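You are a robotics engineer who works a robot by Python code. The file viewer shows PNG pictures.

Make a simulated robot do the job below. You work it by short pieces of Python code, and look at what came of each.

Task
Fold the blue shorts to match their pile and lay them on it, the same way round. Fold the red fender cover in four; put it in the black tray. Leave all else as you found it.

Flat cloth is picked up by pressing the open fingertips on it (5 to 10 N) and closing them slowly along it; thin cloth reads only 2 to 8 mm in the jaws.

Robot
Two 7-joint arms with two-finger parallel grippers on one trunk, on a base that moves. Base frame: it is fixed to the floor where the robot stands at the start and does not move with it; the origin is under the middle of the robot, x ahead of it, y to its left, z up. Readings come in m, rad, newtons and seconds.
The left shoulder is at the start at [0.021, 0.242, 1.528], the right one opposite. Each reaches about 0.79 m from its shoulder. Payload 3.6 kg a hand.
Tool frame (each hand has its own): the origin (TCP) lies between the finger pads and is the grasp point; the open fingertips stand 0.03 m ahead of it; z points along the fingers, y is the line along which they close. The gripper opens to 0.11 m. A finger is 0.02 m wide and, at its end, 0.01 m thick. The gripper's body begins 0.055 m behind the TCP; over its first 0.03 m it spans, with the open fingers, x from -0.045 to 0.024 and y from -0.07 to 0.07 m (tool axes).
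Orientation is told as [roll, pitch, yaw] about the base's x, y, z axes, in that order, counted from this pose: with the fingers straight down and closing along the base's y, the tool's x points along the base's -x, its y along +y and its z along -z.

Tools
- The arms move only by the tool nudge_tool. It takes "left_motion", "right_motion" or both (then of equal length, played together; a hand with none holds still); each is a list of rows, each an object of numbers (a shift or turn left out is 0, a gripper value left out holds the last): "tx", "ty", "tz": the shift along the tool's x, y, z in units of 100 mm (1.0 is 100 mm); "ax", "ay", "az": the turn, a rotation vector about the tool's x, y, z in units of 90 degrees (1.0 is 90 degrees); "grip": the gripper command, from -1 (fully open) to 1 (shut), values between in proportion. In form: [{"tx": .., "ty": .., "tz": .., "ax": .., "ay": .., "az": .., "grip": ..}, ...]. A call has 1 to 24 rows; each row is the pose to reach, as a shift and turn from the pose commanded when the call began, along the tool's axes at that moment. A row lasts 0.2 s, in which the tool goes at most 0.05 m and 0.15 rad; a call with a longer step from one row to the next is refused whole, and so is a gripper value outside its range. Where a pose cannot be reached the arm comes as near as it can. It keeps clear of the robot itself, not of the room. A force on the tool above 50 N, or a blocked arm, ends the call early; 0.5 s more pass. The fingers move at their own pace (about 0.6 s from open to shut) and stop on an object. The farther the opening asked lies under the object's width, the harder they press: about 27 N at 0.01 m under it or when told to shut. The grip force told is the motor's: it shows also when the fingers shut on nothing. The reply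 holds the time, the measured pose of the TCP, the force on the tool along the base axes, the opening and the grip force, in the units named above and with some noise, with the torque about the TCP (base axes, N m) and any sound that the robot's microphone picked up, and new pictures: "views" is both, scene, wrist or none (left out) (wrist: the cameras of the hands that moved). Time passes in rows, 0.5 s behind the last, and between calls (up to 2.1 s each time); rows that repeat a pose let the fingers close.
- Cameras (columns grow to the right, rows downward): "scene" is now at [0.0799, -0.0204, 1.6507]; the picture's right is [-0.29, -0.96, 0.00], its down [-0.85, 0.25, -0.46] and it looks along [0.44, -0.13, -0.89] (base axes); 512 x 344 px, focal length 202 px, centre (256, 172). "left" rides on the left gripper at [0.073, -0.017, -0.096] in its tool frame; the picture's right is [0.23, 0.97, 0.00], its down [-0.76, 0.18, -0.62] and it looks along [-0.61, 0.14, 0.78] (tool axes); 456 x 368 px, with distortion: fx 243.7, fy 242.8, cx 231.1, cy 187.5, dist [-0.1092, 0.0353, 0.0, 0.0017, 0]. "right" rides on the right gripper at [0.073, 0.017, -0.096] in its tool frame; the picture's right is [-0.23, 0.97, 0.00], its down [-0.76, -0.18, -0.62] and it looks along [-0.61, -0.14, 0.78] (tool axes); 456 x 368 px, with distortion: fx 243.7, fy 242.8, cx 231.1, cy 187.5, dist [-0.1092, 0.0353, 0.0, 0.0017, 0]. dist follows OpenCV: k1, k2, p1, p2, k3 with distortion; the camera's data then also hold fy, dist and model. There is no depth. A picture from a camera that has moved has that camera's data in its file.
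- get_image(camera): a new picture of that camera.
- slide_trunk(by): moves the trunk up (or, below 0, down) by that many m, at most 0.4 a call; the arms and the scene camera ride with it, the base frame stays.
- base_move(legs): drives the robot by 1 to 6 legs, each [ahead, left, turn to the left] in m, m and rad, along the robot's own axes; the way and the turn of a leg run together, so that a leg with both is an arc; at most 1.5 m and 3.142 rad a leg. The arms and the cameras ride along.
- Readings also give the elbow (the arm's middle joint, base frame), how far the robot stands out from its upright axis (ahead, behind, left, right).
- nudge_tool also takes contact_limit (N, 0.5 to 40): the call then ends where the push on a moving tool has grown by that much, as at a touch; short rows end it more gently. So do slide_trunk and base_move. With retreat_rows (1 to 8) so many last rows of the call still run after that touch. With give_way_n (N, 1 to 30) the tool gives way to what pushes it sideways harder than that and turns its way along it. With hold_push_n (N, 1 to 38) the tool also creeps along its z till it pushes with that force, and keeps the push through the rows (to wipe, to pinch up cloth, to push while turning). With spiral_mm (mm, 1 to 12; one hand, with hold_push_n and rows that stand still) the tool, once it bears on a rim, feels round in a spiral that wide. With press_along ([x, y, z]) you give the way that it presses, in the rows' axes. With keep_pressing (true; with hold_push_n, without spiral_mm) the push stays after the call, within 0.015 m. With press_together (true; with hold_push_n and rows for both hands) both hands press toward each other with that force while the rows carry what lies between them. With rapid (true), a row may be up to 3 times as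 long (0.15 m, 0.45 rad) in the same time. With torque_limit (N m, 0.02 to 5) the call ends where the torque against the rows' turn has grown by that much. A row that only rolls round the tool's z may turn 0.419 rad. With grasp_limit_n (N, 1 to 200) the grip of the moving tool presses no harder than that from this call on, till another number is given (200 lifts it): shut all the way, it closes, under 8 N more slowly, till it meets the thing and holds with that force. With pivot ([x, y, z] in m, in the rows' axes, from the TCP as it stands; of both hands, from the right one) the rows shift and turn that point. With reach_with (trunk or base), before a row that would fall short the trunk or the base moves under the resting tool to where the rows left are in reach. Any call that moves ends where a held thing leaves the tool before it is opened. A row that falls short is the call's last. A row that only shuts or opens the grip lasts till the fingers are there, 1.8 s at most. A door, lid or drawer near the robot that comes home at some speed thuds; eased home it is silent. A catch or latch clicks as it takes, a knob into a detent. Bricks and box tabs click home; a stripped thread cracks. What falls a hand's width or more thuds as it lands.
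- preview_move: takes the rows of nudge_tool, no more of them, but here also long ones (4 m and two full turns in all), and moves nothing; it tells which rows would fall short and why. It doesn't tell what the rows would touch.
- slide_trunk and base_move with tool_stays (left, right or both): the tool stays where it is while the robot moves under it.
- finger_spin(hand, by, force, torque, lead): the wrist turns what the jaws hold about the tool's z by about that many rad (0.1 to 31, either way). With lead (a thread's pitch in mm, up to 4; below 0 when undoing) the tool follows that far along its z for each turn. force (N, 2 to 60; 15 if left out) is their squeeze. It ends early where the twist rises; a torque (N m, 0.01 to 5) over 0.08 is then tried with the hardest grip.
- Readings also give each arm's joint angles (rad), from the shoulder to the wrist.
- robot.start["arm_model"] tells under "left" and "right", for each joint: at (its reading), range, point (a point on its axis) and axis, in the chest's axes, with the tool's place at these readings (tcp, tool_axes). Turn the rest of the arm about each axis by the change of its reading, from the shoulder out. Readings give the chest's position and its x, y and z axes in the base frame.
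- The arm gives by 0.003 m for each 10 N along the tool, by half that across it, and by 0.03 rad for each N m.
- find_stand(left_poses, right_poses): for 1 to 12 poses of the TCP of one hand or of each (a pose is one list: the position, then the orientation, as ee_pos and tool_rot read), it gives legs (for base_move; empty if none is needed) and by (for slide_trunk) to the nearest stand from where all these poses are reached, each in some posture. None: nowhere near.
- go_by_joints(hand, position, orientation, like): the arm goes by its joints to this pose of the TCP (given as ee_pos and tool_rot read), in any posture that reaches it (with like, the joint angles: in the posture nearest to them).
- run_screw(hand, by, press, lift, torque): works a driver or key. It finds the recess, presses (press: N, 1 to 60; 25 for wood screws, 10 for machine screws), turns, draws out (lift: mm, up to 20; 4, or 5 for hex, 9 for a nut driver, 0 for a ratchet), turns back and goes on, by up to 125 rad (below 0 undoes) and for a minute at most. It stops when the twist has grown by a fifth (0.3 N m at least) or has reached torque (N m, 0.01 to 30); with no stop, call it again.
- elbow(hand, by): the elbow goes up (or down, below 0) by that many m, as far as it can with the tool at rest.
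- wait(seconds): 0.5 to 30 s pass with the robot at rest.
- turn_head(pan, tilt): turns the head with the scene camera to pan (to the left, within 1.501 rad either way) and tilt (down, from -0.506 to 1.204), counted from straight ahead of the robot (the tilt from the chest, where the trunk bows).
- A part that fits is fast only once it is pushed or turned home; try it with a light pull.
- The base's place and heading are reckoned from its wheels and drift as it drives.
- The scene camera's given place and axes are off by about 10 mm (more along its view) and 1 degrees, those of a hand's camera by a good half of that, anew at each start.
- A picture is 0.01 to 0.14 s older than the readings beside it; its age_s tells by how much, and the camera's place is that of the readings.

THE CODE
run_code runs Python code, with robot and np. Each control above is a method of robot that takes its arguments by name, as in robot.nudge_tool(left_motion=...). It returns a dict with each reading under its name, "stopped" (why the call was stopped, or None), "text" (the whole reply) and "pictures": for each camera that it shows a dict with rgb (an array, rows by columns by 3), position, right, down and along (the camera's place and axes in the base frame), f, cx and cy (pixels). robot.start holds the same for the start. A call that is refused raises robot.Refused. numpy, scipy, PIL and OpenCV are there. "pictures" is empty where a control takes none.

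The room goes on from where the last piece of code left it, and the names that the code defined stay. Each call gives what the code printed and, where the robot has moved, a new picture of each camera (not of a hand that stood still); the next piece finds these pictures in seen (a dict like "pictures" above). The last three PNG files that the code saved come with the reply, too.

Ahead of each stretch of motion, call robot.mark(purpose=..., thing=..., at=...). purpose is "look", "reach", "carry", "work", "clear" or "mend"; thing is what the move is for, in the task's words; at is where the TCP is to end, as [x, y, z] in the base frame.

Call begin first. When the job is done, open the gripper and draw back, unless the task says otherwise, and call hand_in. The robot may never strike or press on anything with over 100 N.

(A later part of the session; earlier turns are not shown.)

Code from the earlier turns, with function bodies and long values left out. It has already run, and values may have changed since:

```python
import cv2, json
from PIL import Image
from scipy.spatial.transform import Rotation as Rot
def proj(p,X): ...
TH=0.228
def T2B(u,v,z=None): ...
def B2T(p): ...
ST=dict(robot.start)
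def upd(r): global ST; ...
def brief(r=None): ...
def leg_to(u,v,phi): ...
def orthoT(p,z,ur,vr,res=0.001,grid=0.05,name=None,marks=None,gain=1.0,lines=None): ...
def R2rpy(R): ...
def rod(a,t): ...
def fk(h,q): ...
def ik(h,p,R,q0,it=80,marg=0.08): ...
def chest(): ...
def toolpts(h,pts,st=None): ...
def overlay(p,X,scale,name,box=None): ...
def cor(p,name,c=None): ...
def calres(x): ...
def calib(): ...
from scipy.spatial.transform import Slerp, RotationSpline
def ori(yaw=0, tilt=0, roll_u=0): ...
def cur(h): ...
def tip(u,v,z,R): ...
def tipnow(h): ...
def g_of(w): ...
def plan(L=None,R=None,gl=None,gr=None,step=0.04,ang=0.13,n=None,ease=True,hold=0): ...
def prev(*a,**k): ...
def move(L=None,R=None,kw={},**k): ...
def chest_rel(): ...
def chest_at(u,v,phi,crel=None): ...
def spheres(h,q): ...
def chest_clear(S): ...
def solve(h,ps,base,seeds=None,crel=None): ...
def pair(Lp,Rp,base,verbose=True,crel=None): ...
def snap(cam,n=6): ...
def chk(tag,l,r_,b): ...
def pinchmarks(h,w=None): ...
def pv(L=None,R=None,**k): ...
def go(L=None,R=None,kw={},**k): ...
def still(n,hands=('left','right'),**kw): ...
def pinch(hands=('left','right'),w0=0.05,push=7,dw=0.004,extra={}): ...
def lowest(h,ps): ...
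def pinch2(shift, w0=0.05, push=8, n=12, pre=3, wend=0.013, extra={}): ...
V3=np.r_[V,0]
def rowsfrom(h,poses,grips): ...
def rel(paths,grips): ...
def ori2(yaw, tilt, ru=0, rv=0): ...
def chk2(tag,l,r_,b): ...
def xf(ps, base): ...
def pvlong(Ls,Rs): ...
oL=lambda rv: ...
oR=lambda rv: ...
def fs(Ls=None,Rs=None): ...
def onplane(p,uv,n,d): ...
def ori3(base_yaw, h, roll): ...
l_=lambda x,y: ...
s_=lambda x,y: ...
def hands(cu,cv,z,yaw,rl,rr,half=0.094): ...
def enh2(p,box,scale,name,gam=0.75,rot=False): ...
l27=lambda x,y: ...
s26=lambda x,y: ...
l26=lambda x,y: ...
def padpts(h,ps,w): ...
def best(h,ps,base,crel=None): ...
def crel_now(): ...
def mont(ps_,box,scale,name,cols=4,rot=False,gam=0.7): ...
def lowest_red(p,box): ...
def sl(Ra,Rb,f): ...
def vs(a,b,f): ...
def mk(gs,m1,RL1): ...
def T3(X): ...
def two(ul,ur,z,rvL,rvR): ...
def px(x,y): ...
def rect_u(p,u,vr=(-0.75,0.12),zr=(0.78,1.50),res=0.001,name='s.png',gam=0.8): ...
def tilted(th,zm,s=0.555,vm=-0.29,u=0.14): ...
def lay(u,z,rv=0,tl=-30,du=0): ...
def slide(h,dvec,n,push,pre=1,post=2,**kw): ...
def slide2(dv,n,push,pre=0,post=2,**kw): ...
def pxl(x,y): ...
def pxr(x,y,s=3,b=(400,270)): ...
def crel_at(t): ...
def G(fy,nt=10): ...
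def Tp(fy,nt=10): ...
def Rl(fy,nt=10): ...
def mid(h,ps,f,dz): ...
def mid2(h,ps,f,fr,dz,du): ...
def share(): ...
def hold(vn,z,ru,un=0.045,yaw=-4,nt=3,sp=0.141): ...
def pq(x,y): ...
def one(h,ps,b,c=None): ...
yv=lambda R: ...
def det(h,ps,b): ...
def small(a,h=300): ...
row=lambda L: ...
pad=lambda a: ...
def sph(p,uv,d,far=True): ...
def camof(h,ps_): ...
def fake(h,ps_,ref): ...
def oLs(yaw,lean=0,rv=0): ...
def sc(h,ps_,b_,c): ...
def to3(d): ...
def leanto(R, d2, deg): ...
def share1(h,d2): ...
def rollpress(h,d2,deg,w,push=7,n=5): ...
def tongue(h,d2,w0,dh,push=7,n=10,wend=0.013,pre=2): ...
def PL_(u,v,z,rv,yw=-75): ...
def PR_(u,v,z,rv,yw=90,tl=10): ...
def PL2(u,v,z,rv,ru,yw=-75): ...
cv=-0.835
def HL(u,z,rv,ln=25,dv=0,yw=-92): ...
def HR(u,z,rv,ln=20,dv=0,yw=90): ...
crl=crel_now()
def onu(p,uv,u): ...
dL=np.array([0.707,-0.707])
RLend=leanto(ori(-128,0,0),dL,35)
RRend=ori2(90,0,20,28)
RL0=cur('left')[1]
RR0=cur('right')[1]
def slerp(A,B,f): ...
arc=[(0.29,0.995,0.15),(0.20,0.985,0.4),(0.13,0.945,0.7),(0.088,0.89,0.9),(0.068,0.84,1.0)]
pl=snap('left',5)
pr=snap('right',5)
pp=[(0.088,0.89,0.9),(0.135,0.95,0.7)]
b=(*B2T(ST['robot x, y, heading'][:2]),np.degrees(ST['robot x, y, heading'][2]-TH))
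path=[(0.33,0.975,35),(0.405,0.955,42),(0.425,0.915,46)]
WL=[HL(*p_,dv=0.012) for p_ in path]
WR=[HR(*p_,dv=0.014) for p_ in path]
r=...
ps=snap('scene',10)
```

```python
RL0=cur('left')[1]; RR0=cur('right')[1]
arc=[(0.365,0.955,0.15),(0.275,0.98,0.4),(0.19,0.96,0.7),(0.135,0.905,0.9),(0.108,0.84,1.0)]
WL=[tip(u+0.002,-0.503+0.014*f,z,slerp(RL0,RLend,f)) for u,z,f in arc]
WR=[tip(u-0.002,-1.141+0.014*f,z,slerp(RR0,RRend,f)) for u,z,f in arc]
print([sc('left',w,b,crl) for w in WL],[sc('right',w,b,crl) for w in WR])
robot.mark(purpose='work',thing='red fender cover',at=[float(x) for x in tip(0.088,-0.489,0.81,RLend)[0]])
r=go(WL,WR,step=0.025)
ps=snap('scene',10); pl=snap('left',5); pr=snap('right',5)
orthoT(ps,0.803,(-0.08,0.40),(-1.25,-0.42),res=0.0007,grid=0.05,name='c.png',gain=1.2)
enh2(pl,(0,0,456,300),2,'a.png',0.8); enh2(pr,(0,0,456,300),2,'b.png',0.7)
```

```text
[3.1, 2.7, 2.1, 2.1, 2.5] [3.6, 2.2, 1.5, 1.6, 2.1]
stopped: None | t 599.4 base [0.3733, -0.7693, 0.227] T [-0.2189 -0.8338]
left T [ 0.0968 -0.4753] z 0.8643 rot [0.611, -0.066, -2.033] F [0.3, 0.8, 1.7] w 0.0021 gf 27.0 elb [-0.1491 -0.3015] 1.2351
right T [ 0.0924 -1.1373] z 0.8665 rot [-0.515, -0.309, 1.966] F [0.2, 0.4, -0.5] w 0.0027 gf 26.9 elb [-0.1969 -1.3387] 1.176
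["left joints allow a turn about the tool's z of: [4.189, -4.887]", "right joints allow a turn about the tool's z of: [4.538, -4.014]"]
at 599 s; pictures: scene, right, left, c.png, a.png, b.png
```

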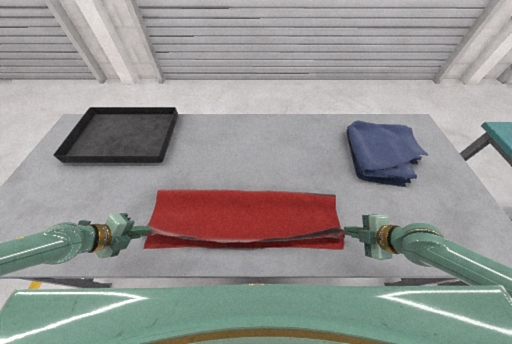

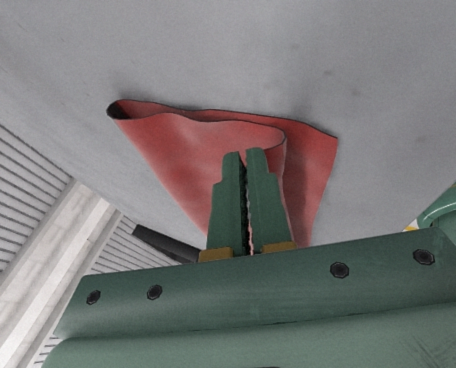

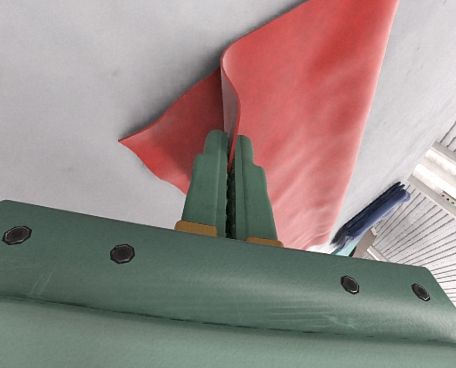

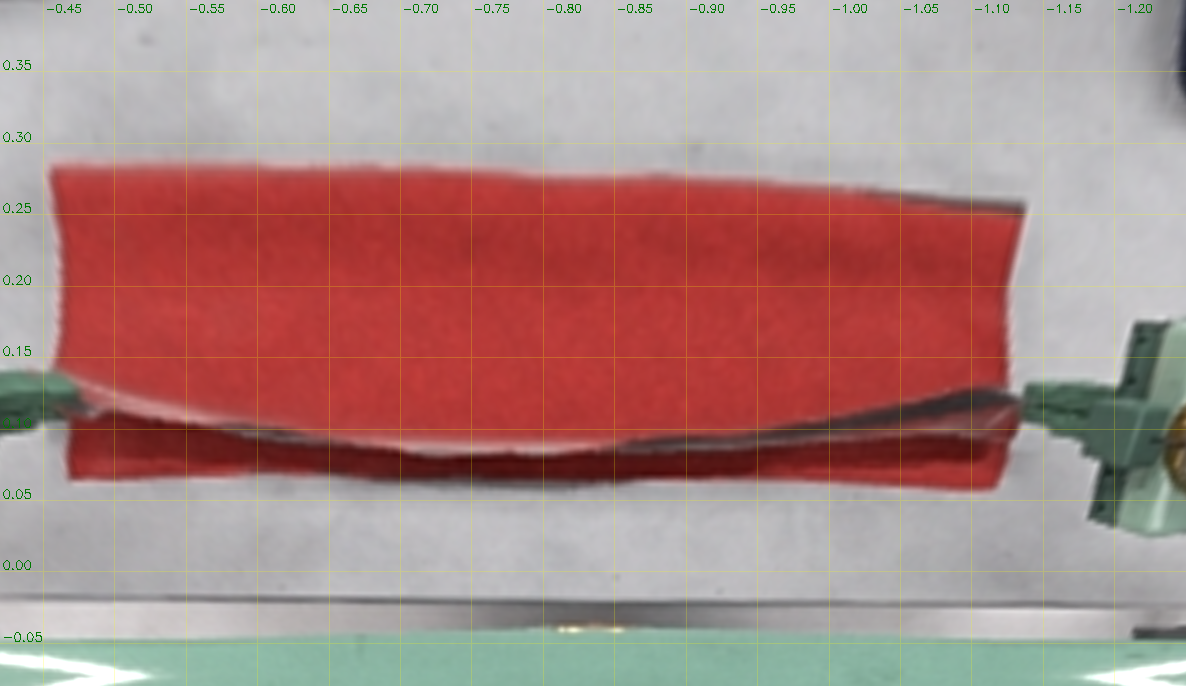

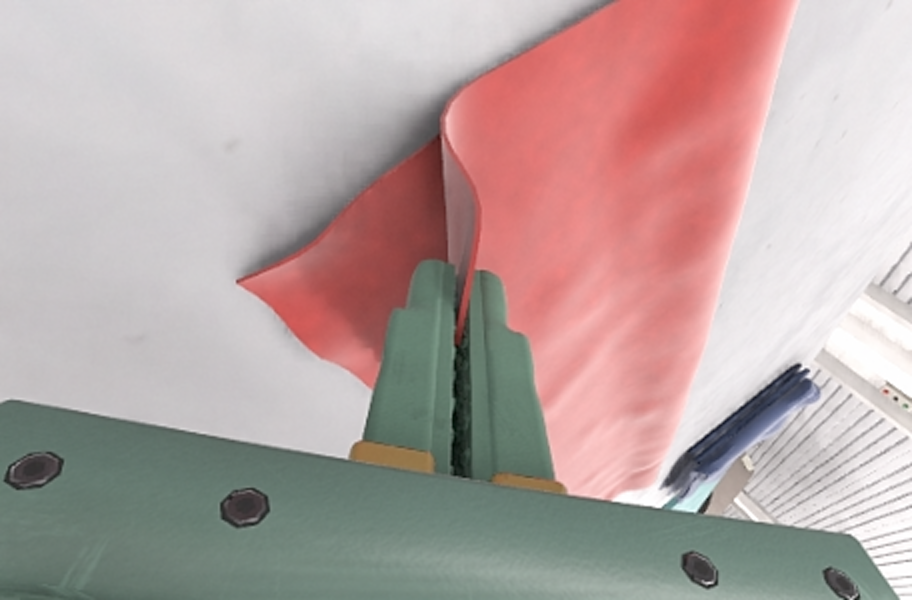

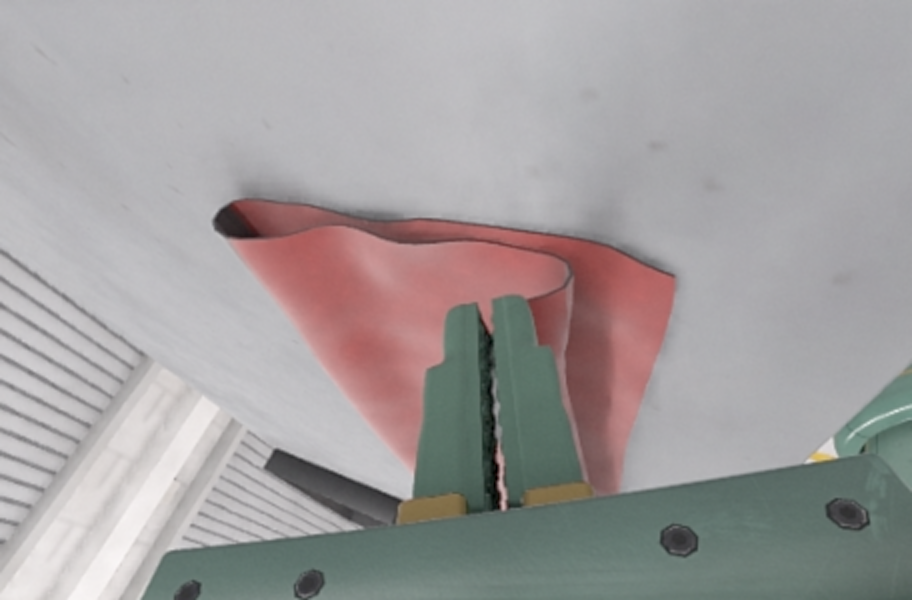

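```python
RRe2=ori2(90,0,18,42)
WL=[tip(0.098,-0.490,0.825,RLend),tip(0.089,-0.491,0.813,RLend)]
WR=[tip(0.082,-1.127,0.828,slerp(RRend,RRe2,0.6)),tip(0.064,-1.126,0.814,RRe2)]
print([sc('left',w,b,crl) for w in WL],[sc('right',w,b,crl) for w in WR])
print([lowest(w) if False else None for w in WL])
def lowpt(P_,w=0.02):
    p,R=P_; pts=[[x,y,z] for x in(-0.045,0.024) for y in(-0.07,0.07) for z in(-0.055,-0.085)]+[[0.095,y,z] for y in(-0.04,0.04) for z in(-0.08,-0.115)]
    f=[[x,y,0.03] for x in(-0.01,0.01) for y in(-w/2-0.01,w/2+0.01)]
    return round(float((p+np.array(pts)@R.T)[:,2].min()),3),round(float((p+np.array(f)@R.T)[:,2].min()),4)
print(lowpt(WL[-1]),lowpt(WR[-1]),lowpt(WL[-1],0.003),lowpt(WR[-1],0.003))
```

```text
[2.7, 2.5] [2.1, 2.1]
[None, None]
(0.841, 0.8009) (0.822, 0.7983) (0.841, 0.8058) (0.822, 0.804)
at 599 s; pictures: none, as the robot has not moved
```

```python
WL[-1]=tip(0.089,-0.491,0.815,RLend); WR[-1]=tip(0.064,-1.126,0.816,RRe2)
r=go(WL,WR,step=0.015)
RLn=lambda a:leanto(ori(-128,0,0),dL,a)
Ls=[tip(0.089,-0.491,0.817,RLn(35)),tip(0.087,-0.489,0.817,RLn(33)),tip(0.076,-0.478,0.815,RLn(26)),tip(0.063,-0.465,0.813,RLn(19)),tip(0.050,-0.452,0.811,RLn(12)),tip(0.040,-0.442,0.815,RLn(6)),tip(0.036,-0.436,0.845,RLn(2)),tip(0.04,-0.43,0.88,RLn(0))]
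Rs=[tip(0.064,-1.126,0.819,RRe2),tip(0.062,-1.126,0.819,ori2(90,0,17,39)),tip(0.048,-1.127,0.817,ori2(90,0,15,32)),tip(0.033,-1.128,0.815,ori2(90,0,13,25)),tip(0.018,-1.129,0.813,ori2(90,0,11,18)),tip(0.006,-1.131,0.817,ori2(90,0,9,11)),tip(0.004,-1.14,0.847,ori2(90,0,7,5)),tip(0.012,-1.155,0.88,ori2(90,0,5,0))]
print([lowpt(p_,0.016)[1] for p_ in Ls],[lowpt(p_,0.016)[1] for p_ in Rs],[sc('right',w,b,crl) for w in Rs],[sc('left',w,b,crl) for w in Ls])
robot.mark(purpose='clear',thing='red fender cover',at=[float(x) for x in Ls[-1][0]])
r=rel({'left':Ls,'right':Rs},[0.016]*8)
ps=snap('scene',10); pl=snap('left',5); pr=snap('right',5)
orthoT(ps,0.803,(-0.08,0.40),(-1.25,-0.42),res=0.0007,grid=0.05,name='c.png',gain=1.2)
enh2(pl,(0,0,456,300),2,'a.png',0.8); enh2(pr,(0,0,456,300),2,'b.png',0.7)
```

```text
stopped: None | t 600.8 base [0.3734, -0.7693, 0.227] T [-0.2188 -0.8338]
left T [ 0.077  -0.4786] z 0.8395 rot [0.606, -0.075, -2.023] F [0.8, 0.9, 2.0] w 0.0021 gf 27.2 elb [-0.1533 -0.3068] 1.2221
right T [ 0.0447 -1.1363] z 0.8370 rot [-0.754, -0.227, 2.018] F [0.6, 0.5, -0.6] w 0.0027 gf 26.9 elb [-0.2801 -1.2987] 1.148
["left joints allow a turn about the tool's z of: [4.189, -5.061]", "right joints allow a turn about the tool's z of: [4.887, -4.363]"]
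[0.8061, 0.8066, 0.8066, 0.8068, 0.807, 0.813, 0.8443, 0.88] [0.8047, 0.8054, 0.8053, 0.8054, 0.8056, 0.812, 0.8442, 0.8791] [2.2, 2.1, 1.9, 1.7, 1.6, 1.5, 1.3, 1.1] [2.6, 2.6, 2.5, 2.4, 2.3, 2.3, 1.9, 1.7]
stopped: None | t 602.9 base [0.3733, -0.7693, 0.227] T [-0.2189 -0.8338]
left T [ 0.0399 -0.4304] z 0.9105 rot [-0.004, 0.002, -2.007] F [-0.1, 0.6, -0.2] w 0.0159 gf 0.0 elb [-0.1498 -0.291 ] 1.2688
right T [ 0.012  -1.1567] z 0.9102 rot [0.001, -0.087, 1.796] F [0.2, -0.2, -0.2] w 0.0156 gf 0.0 elb [-0.199  -1.3484] 1.193
at 603 s; pictures: scene, right, left, c.png, a.png, b.png
```

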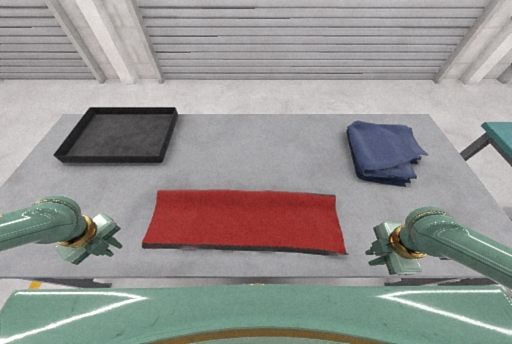

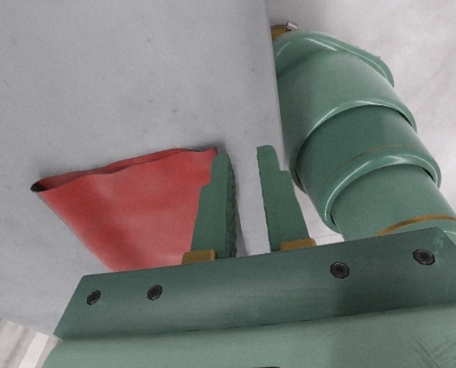

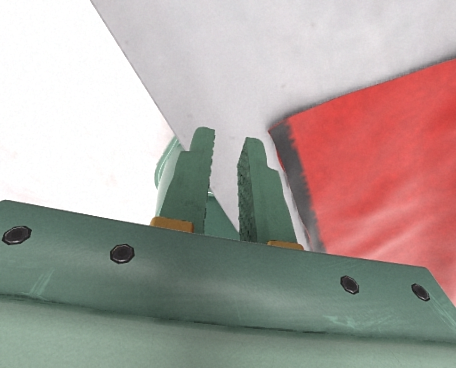

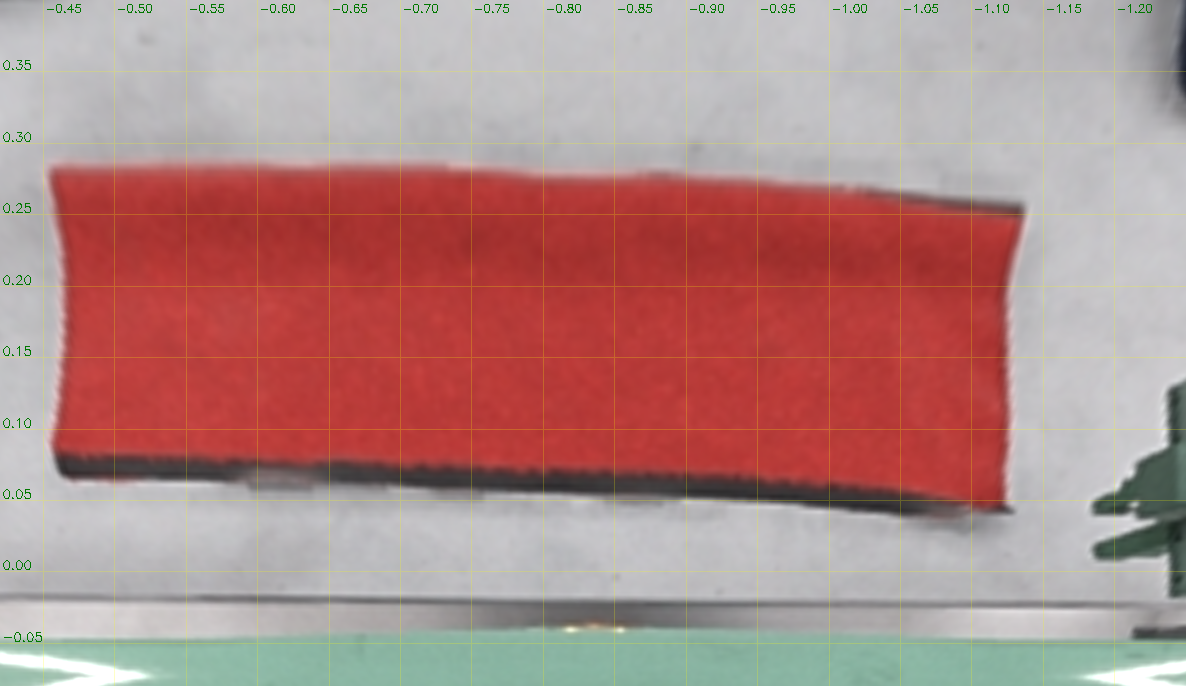

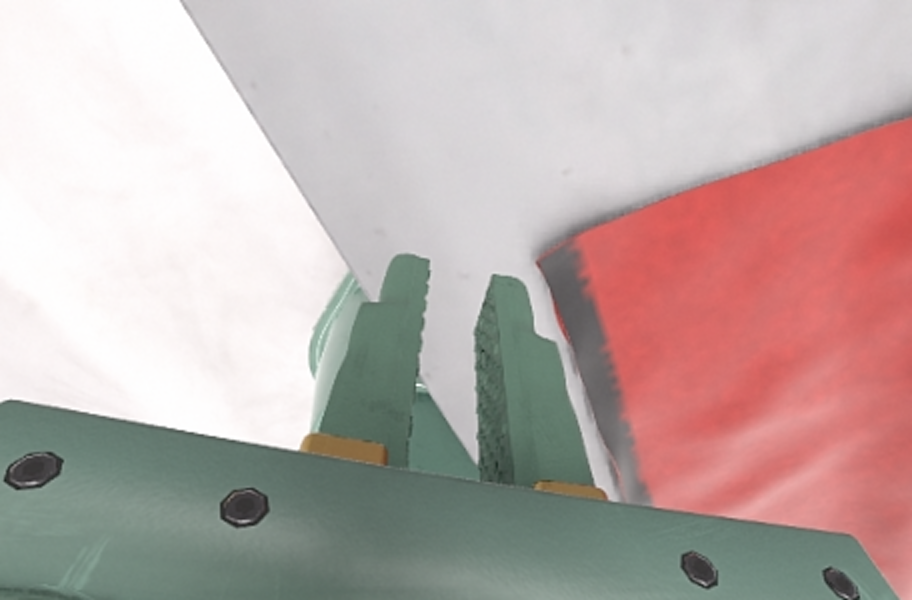

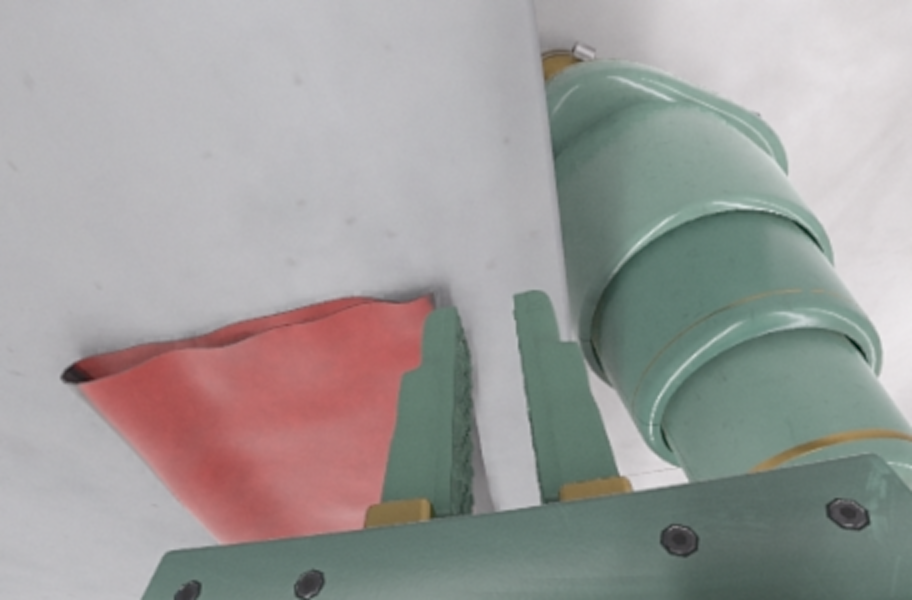

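```python
print('pinch',[(bu,sc('right',tip(0.148,-1.10,0.80,ori(0,0,0)),(bu,-0.834,0),crl)) for bu in(-0.22,-0.28,-0.32)])
for bu,bv in((-0.22,-0.58),(-0.22,-0.52),(-0.22,-0.46),(-0.28,-0.52),(-0.22,-0.40)):
    print(bu,bv,[((v,z,ru),sc('right',tip(0.173,v,z,ori(0,0,ru)),(bu,bv,0),crl)) for v,z,ru in((-0.72,1.04,0),(-0.6,0.96,-10),(-0.52,0.815,-25),(-0.52,0.815,-10),(-0.45,0.812,0))])
# sandwich: hands point to +u, closing axis upright
def SW(h,u,v,z,pitch,cam):
    # pitch: degrees below level; cam: +1 camera to +v, -1 camera to -v
    return tip(u,v,z,ori2(-90*cam,0,0,90-pitch))
for tr in(-0.18,-0.3,-0.4):
  for du in(0.45,0.55,0.65):
    bb=(-0.035-du,-0.63,0); out=[]
    for pitch in(0,20,35):
        o=pair(SW('left',-0.035,-0.63+0.11,0.80,pitch,1),SW('right',-0.035,-0.63-0.11,0.80,pitch,-1),bb,verbose=False,crel=crel_at(tr))
        out.append((pitch,None if o is None else (round(float(o[1]),2),round(float(o[2]['jm']),2),round(float(o[2]['cc']),2),round(float(o[3]['jm']),2))))
    print(tr,du,out)
```

```text
pinch [(-0.22, 2.9), (-0.28, 2.9), (-0.32, 2.9)]
-0.22 -0.58 [((-0.72, 1.04, 0), 1.9), ((-0.6, 0.96, -10), 1.8), ((-0.52, 0.815, -25), None), ((-0.52, 0.815, -10), 0.2), ((-0.45, 0.812, 0), None)]
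-0.22 -0.52 [((-0.72, 1.04, 0), 1.7), ((-0.6, 0.96, -10), 2.4), ((-0.52, 0.815, -25), None), ((-0.52, 0.815, -10), 1.2), ((-0.45, 0.812, 0), 0.7)]
-0.22 -0.46 [((-0.72, 1.04, 0), 1.7), ((-0.6, 0.96, -10), 2.4), ((-0.52, 0.815, -25), 1.1), ((-0.52, 0.815, -10), 1.8), ((-0.45, 0.812, 0), 1.5)]
-0.28 -0.52 [((-0.72, 1.04, 0), 2.6), ((-0.6, 0.96, -10), 2.2), ((-0.52, 0.815, -25), None), ((-0.52, 0.815, -10), 0.5), ((-0.45, 0.812, 0), None)]
-0.22 -0.4 [((-0.72, 1.04, 0), 1.8), ((-0.6, 0.96, -10), 2.2), ((-0.52, 0.815, -25), 1.8), ((-0.52, 0.815, -10), 2.4), ((-0.45, 0.812, 0), 2.1)]
-0.18 0.45 [(0, (0.13, 0.08, 0.03, 0.08)), (20, (0.13, 0.71, 0.08, 0.69)), (35, (0.13, 0.8, 0.09, 0.79))]
-0.18 0.55 [(0, None), (20, (0.13, 0.28, 0.06, 0.28)), (35, (0.13, 0.58, 0.08, 0.58))]
-0.18 0.65 [(0, None), (20, None), (35, None)]
-0.3 0.45 [(0, (0.13, 0.08, 0.08, 0.6)), (20, (0.13, 0.35, 0.08, 0.35)), (35, (0.13, 0.51, 0.1, 0.51))]
-0.3 0.55 [(0, (0.13, 0.25, 0.08, 0.25)), (20, (0.13, 0.8, 0.11, 0.41)), (35, (0.13, 0.86, 0.12, 0.87))]
-0.3 0.65 [(0, (0.13, 0.14, 0.06, 0.14)), (20, (0.13, 0.54, 0.09, 0.69)), (35, (0.13, 0.74, 0.1, 0.73))]
-0.4 0.45 [(0, (0.13, 0.08, 0.06, 0.08)), (20, (0.13, 0.29, 0.06, 0.29)), (35, (0.13, 0.2, 0.07, 0.21))]
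-0.4 0.55 [(0, (0.13, 0.08, 0.1, 0.08)), (20, (0.13, 0.52, 0.13, 0.53)), (35, (0.13, 0.47, 0.13, 0.48))]
-0.4 0.65 [(0, (0.13, 0.65, 0.11, 0.65)), (20, (0.13, 0.26, 0.11, 0.26)), (35, (0.13, 0.83, 0.13, 0.79))]
at 603 s; pictures: none, as the robot has not moved
```

```python
for tr in(-0.18,-0.24,-0.30):
    c=crel_at(tr)
    for bu in(-0.22,-0.27):
        A_=[sc('right',tip(u,v,z,ori(0,0,ru)),(bu,-0.834,0),c) for u,v,z,ru in((0.148,-1.10,0.80,2),(0.15,-1.05,0.89,5),(0.155,-0.96,1.005,0))]
        B_=[sc('right',tip(u,v,z,ori(0,0,ru)),(bu,-0.484,0),c) for u,v,z,ru in((0.17,-0.55,0.90,-15),(0.173,-0.52,0.815,-25),(0.173,-0.52,0.815,-15),(0.173,-0.45,0.812,0),(0.173,-0.45,0.9,0))]
        print(tr,bu,A_,B_)
print(ST['trunk travel left (down, up)'],ST['chest position'])
```

```text
-0.18 -0.22 [2.9, 2.2, 1.7] [2.0, 0.8, 1.4, 1.2, 1.6]
-0.18 -0.27 [2.9, 2.8, 2.4] [1.8, None, 1.0, 0.8, 1.3]
-0.24 -0.22 [2.4, 1.6, 1.4] [2.1, 1.2, 1.6, 1.5, 1.7]
-0.24 -0.27 [2.9, 2.3, 2.1] [2.0, 0.9, 1.4, 1.3, 1.5]
-0.3 -0.22 [1.7, 1.1, 1.2] [2.1, 1.4, 1.8, 1.7, 1.7]
-0.3 -0.27 [2.3, 1.8, 1.8] [2.1, 1.2, 1.7, 1.5, 1.6]
[-0.461, 0.303] [0.3886, -0.7663, 1.3474]
at 603 s; pictures: none, as the robot has not moved
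```

```python
nR=np.array([0.0,1.0]); Rg=ori(0,0,2.0)
W=[tip(0.09,-1.13,0.885,ori(40,0,3)),tip(0.148,-1.106,0.86,ori(4,0,2)),tip(0.148,-1.105,0.825,Rg)]
robot.mark(purpose='reach',thing='red fender cover',at=[float(x) for x in tip(0.148,-1.105,0.80,Rg)[0]])
r=go(R=W,gr=0.055,step=0.035)
F00={h:np.array(ST[h+'_ft_force']) for h in('left','right')}; M0={h:np.array(ST[h+'_moment']) for h in('left','right')}
pr=snap('right',8); enh2(pr,(100,0,400,260),3.5,'a.png',0.7)
orthoT(pr,0.801,(0.07,0.24),(-1.17,-1.03),res=0.0002,grid=0.01,name='c.png',gain=1.3); print(np.round(tipnow('right'),4))
```

```text
stopped: None | t 606.1 base [0.3734, -0.7693, 0.227] T [-0.2188 -0.8338]
left T [ 0.04   -0.4303] z 0.9102 rot [-0.002, 0.0, -2.007] F [-0.3, 0.5, -0.4] w 0.0159 gf 0.0 elb [-0.1498 -0.291 ] 1.2688
right T [ 0.1478 -1.1056] z 0.8555 rot [0.039, 0.0, 0.227] F [0.1, -0.1, -0.1] w 0.0546 gf 0.0 elb [-0.1119 -1.234 ] 1.085
["right joints allow a turn about the tool's z of: [2.443, -4.189]"]
[ 0.1478 -1.1044  0.8255]
at 606 s; pictures: scene, right, a.png, c.png
```

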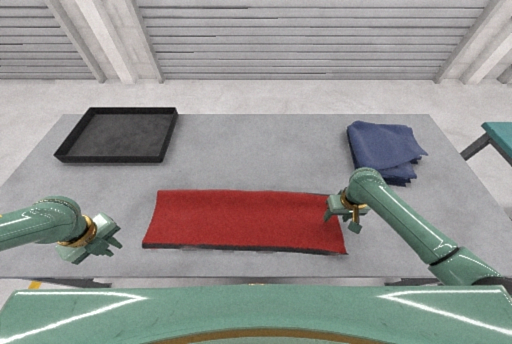

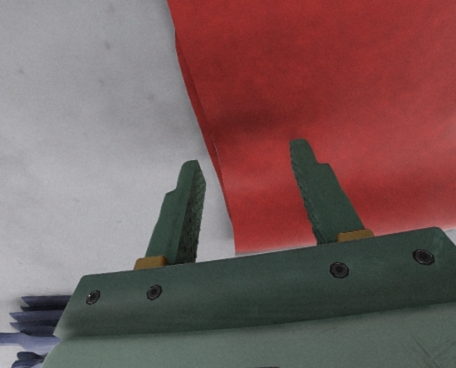

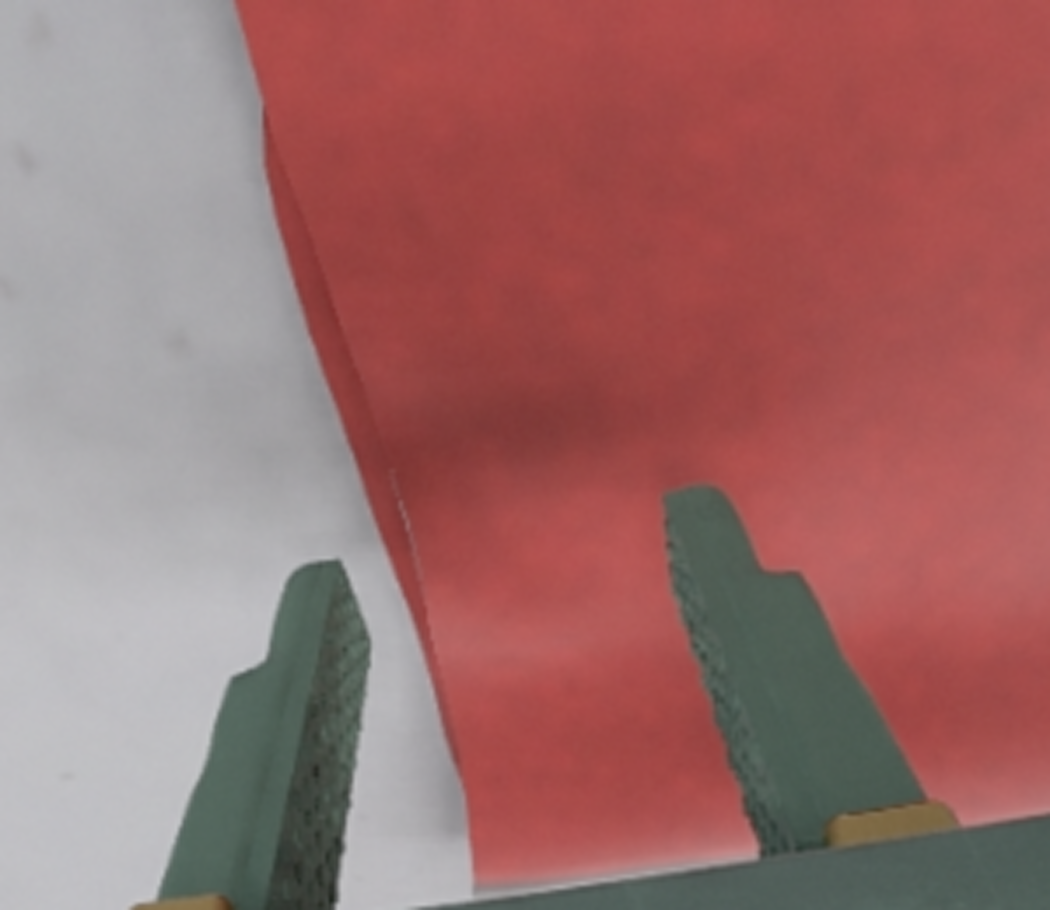

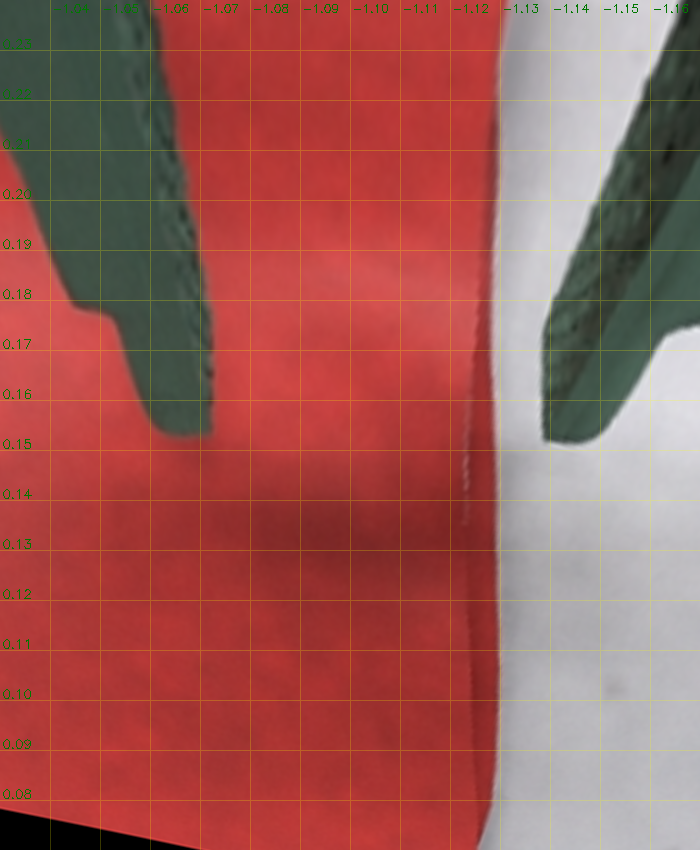

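```python
p_,R_=cur('right')
d=(-0.001*V3+np.array([0,0,-0.020]))@R_*10
rows=[dict(tx=float(d[0]*f),ty=float(d[1]*f),tz=float(d[2]*f)) for f in (0.5,0.9,1,1,1,1,1)]
r=upd(robot.nudge_tool(right_motion=rows,hold_push_n=7.5,keep_pressing=True)); brief(r); share1('right',nR)
pr=snap('right',4); enh2(pr,(100,0,400,260),3.5,'a.png',0.7)
```

```text
stopped: None | t 607.6 base [0.3733, -0.7693, 0.227] T [-0.2189 -0.8338]
left T [ 0.0395 -0.4303] z 0.9101 rot [-0.002, 0.0, -2.007] F [-0.7, 0.4, -0.3] w 0.0159 gf 0.1 elb [-0.1498 -0.291 ] 1.2688
right T [ 0.1482 -1.1067] z 0.8317 rot [0.033, 0.0, 0.227] F [-1.8, -1.5, 7.7] w 0.0546 gf 0.0 elb [-0.111  -1.2259] 1.081
right F [-1.9 -1.4  7.8] offset along d -0.0133 across -0.0033 [ 0.1482 -1.1057  0.8017]
at 608 s; pictures: scene, right, a.png
```

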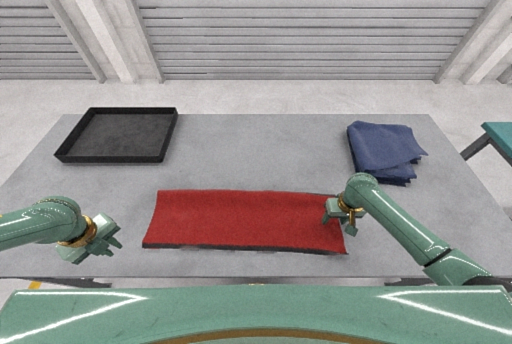

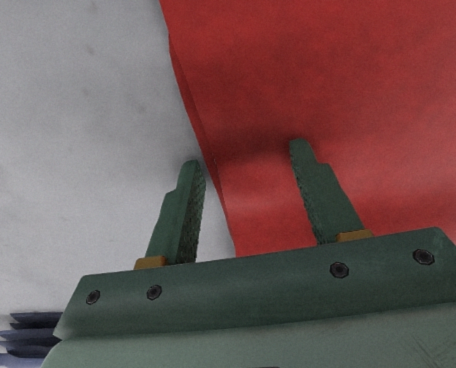

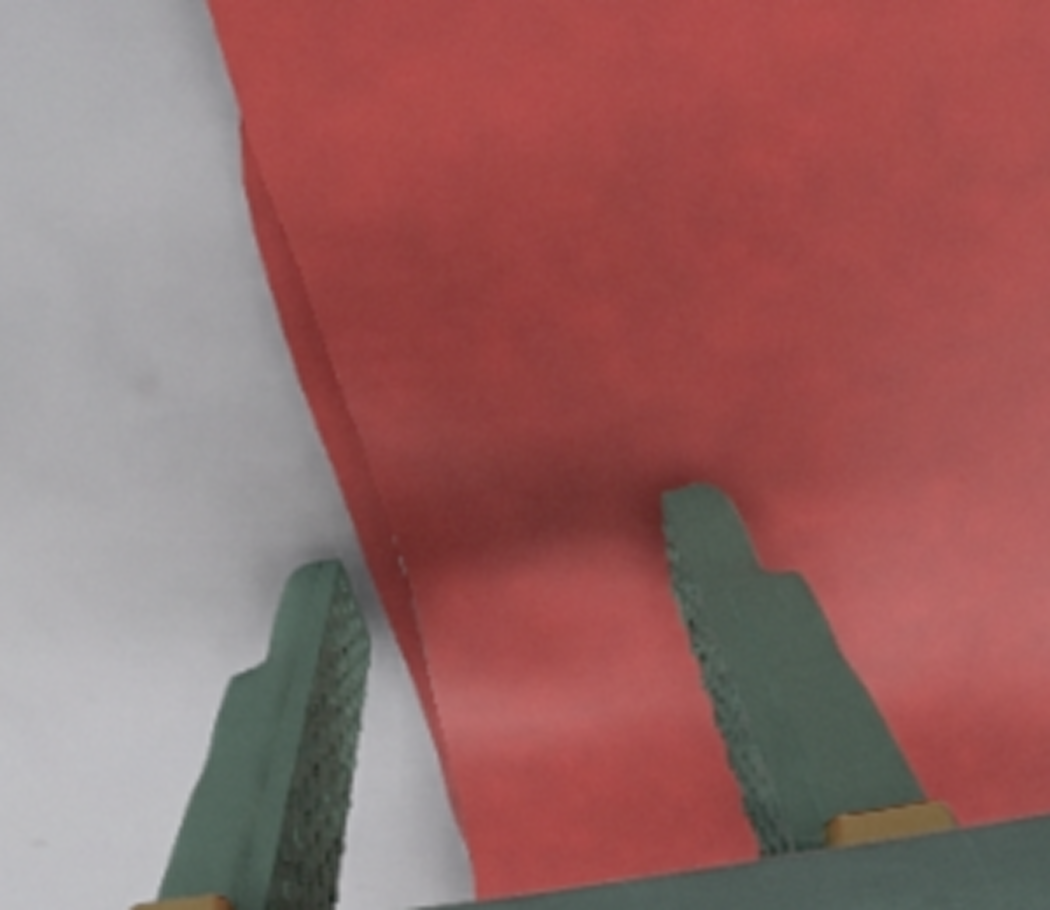

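```python
rows=tongue('right',nR,0.055,0.00195,n=12,pre=1)
r=upd(robot.nudge_tool(right_motion=rows,hold_push_n=7.5)); brief(r)
pr=snap('right',4); enh2(pr,(100,0,400,260),3.5,'a.png',0.7); print(np.round(tipnow('right'),4))
```

```text
roll now 1.89
stopped: None | t 611.0 base [0.3734, -0.7693, 0.229] T [-0.2188 -0.8338]
left T [ 0.0397 -0.4304] z 0.9102 rot [-0.002, 0.0, -2.007] F [-0.4, 0.3, -0.5] w 0.0159 gf 0.1 elb [-0.1498 -0.291 ] 1.2688
right T [ 0.1489 -1.0846] z 0.8327 rot [0.092, -0.002, 0.228] F [0.8, -1.8, 7.1] w 0.0084 gf 7.3 elb [-0.1103 -1.2191] 1.0771
[ 0.149  -1.0818  0.8028]
at 611 s; pictures: scene, right, a.png
```

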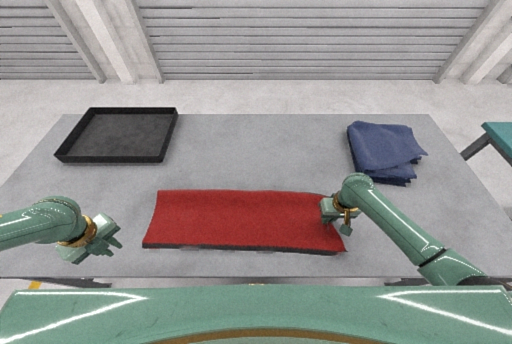

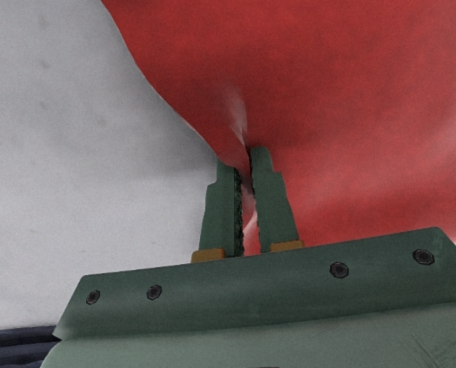

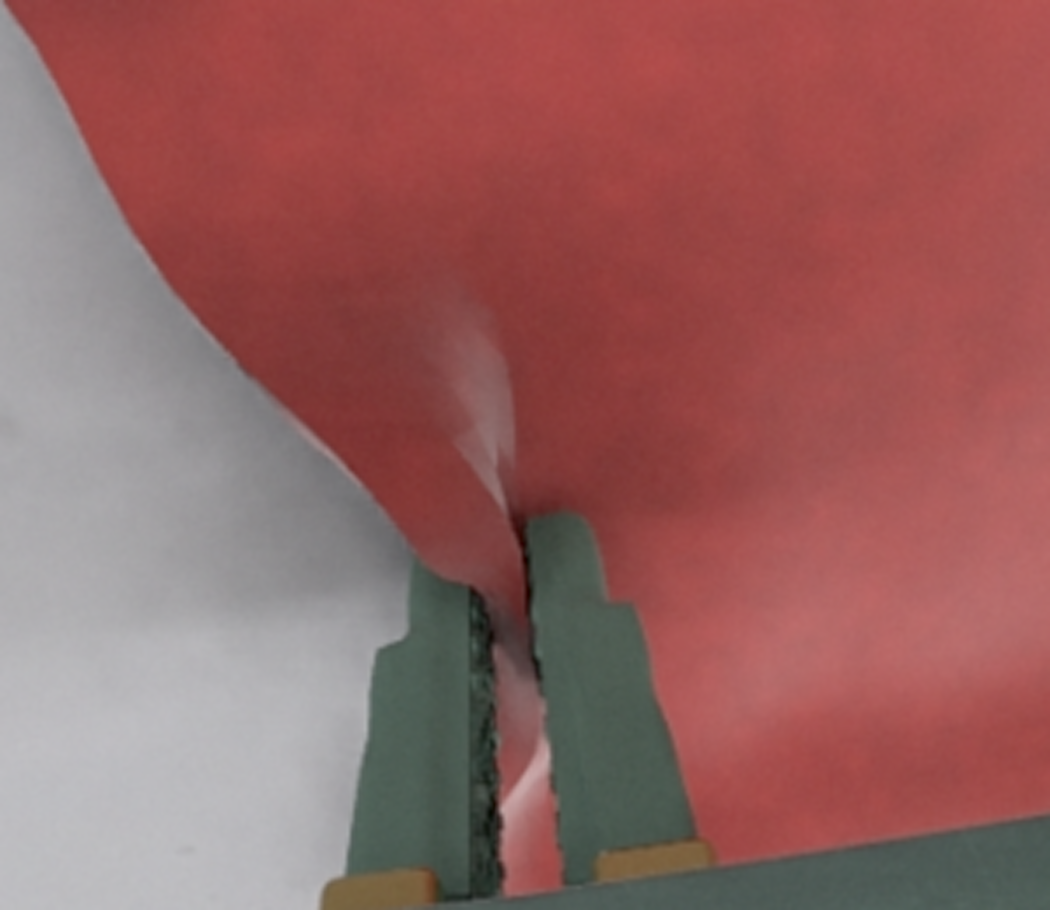

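```python
W=[tip(0.149,-1.080,0.815,ori(0,0,5)),tip(0.15,-1.068,0.855,ori(0,0,6)),tip(0.151,-1.045,0.90,ori(0,0,6))]
robot.mark(purpose='work',thing='red fender cover',at=[float(x) for x in tip(0.173,-0.52,0.815,ori(0,0,-15))[0]])
r=go(R=W,step=0.018)
ps=snap('scene',8); pr=snap('right',5); pl=snap('left',5); enh2(pr,(0,0,456,300),2,'a.png',0.6); enh2(ps,(240,150,400,280),6,'b.png',0.65)
```

```text
stopped: None | t 613.6 base [0.3733, -0.7693, 0.227] T [-0.2189 -0.8338]
left T [ 0.04   -0.4304] z 0.9102 rot [-0.002, 0.0, -2.007] F [-0.4, 0.2, -0.3] w 0.0159 gf 0.0 elb [-0.1498 -0.291 ] 1.2688
right T [ 0.1496 -1.0472] z 0.9274 rot [0.099, 0.0, 0.229] F [0.0, -0.4, -0.4] w 0.0045 gf 27.6 elb [-0.0889 -1.2282] 1.0899
["right joints allow a turn about the tool's z of: [1.92, -4.363]"]
at 614 s; pictures: scene, right, a.png, b.png
```

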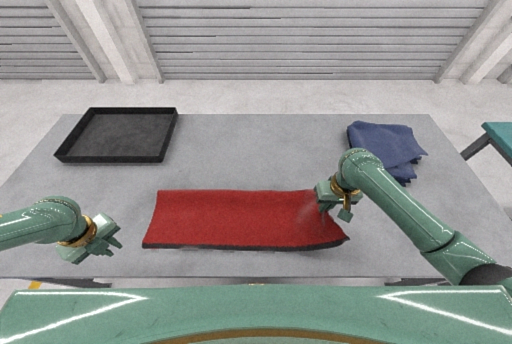

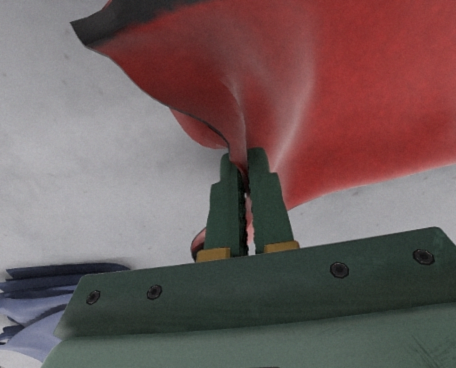

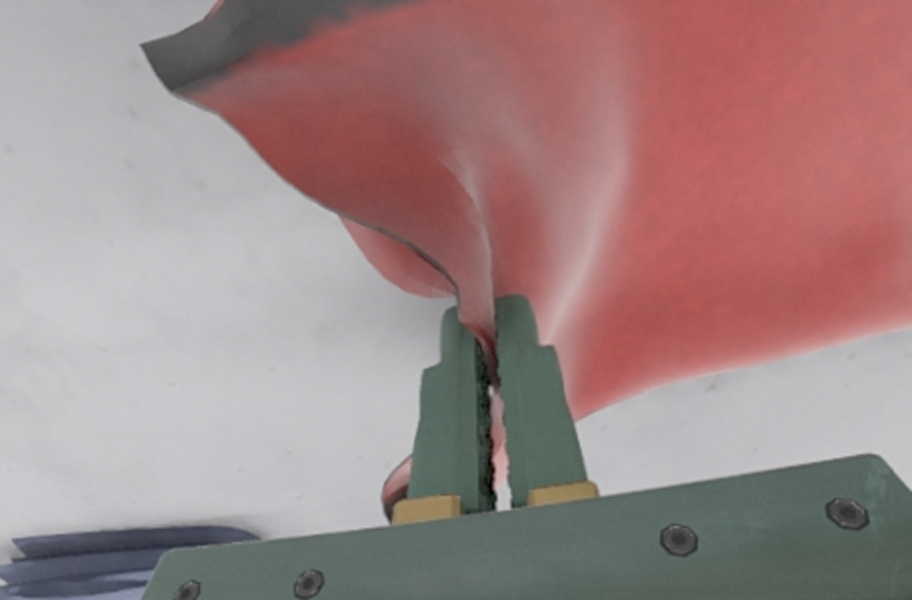

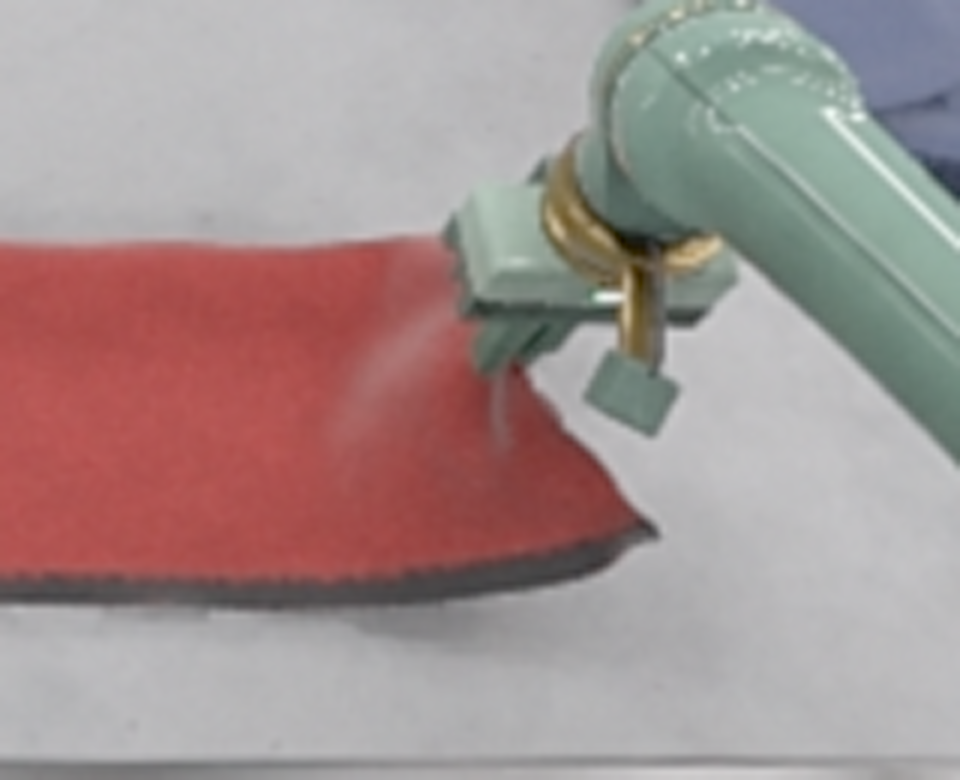

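```python
pr=snap('right',10)
a=(np.clip(pr['f32']/255,0,1)**0.55*255).astype(np.uint8) if 'f32' in pr else pr['rgb']
S=3.2; im=cv2.resize(np.ascontiguousarray(a[0:270,40:340]),None,fx=S,fy=S,interpolation=cv2.INTER_CUBIC)
for v,col in((-1.125,(0,255,255)),(-1.08,(255,255,0)),(-1.04,(0,255,0))):
    for u in np.arange(0.06,0.26,0.02):
        q=proj(pr,T2B(u,v,0.801)[None]); q=np.ravel(q); cv2.circle(im,(int((q[0]-40)*S),int(q[1]*S)),3,col,-1)
Image.fromarray(im).save('a.png')
print(np.round(T3(np.array(pr['position'])),3))
```

```text
[ 0.069 -1.047  1.024]
at 614 s; pictures: a.png
```

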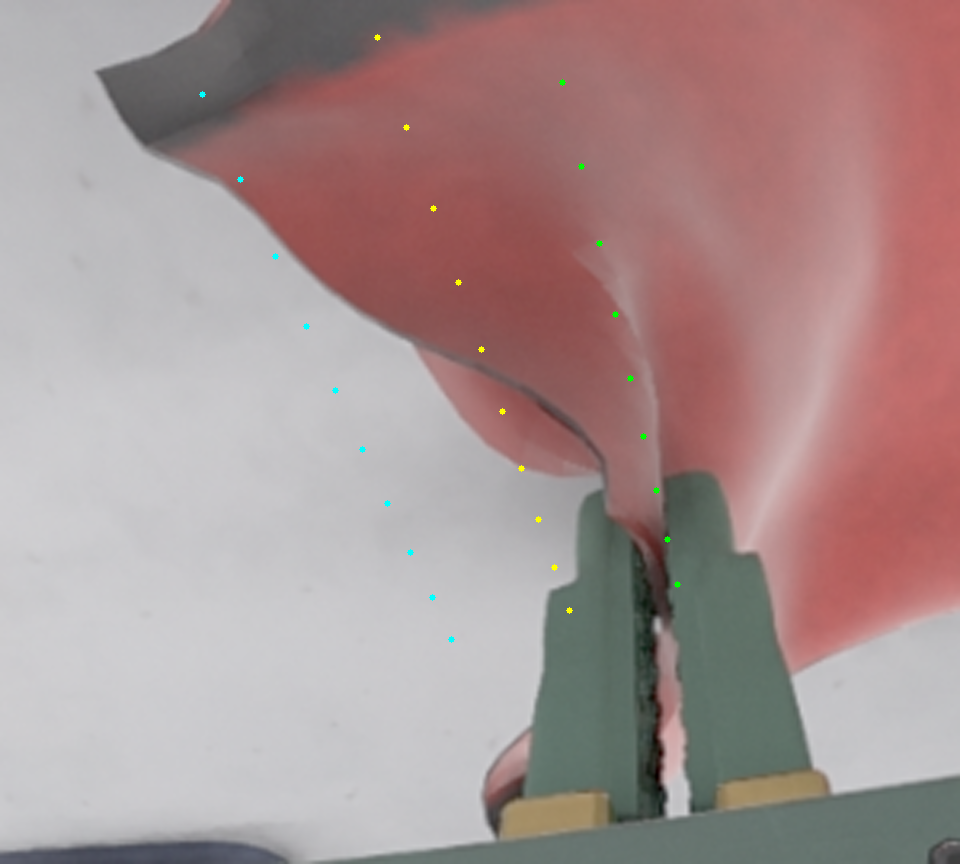

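```python
W=[tip(0.153,-1.005,0.962,ori(0,0,4)),tip(0.156,-0.955,1.005,ori(0,0,0))]
r=go(R=W,step=0.025)
ps=snap('scene',8); pr=snap('right',5); pl=snap('left',5); enh2(pr,(0,0,456,300),2,'a.png',0.6); enh2(ps,(220,120,400,280),5.5,'b.png',0.65)
```

```text
stopped: None | t 615.3 base [0.3733, -0.7693, 0.227] T [-0.2189 -0.8338]
left T [ 0.0401 -0.4304] z 0.9100 rot [-0.002, 0.0, -2.007] F [-0.3, 0.2, -0.4] w 0.0159 gf 0.0 elb [-0.1498 -0.291 ] 1.2688
right T [ 0.1568 -0.9563] z 1.0347 rot [0.0, -0.004, 0.226] F [0.2, 0.0, -0.8] w 0.0045 gf 26.8 elb [ 0.0219 -1.2014] 1.1462
["right joints allow a turn about the tool's z of: [0.873, -5.236]"]
at 616 s; pictures: scene, right, a.png, b.png
```

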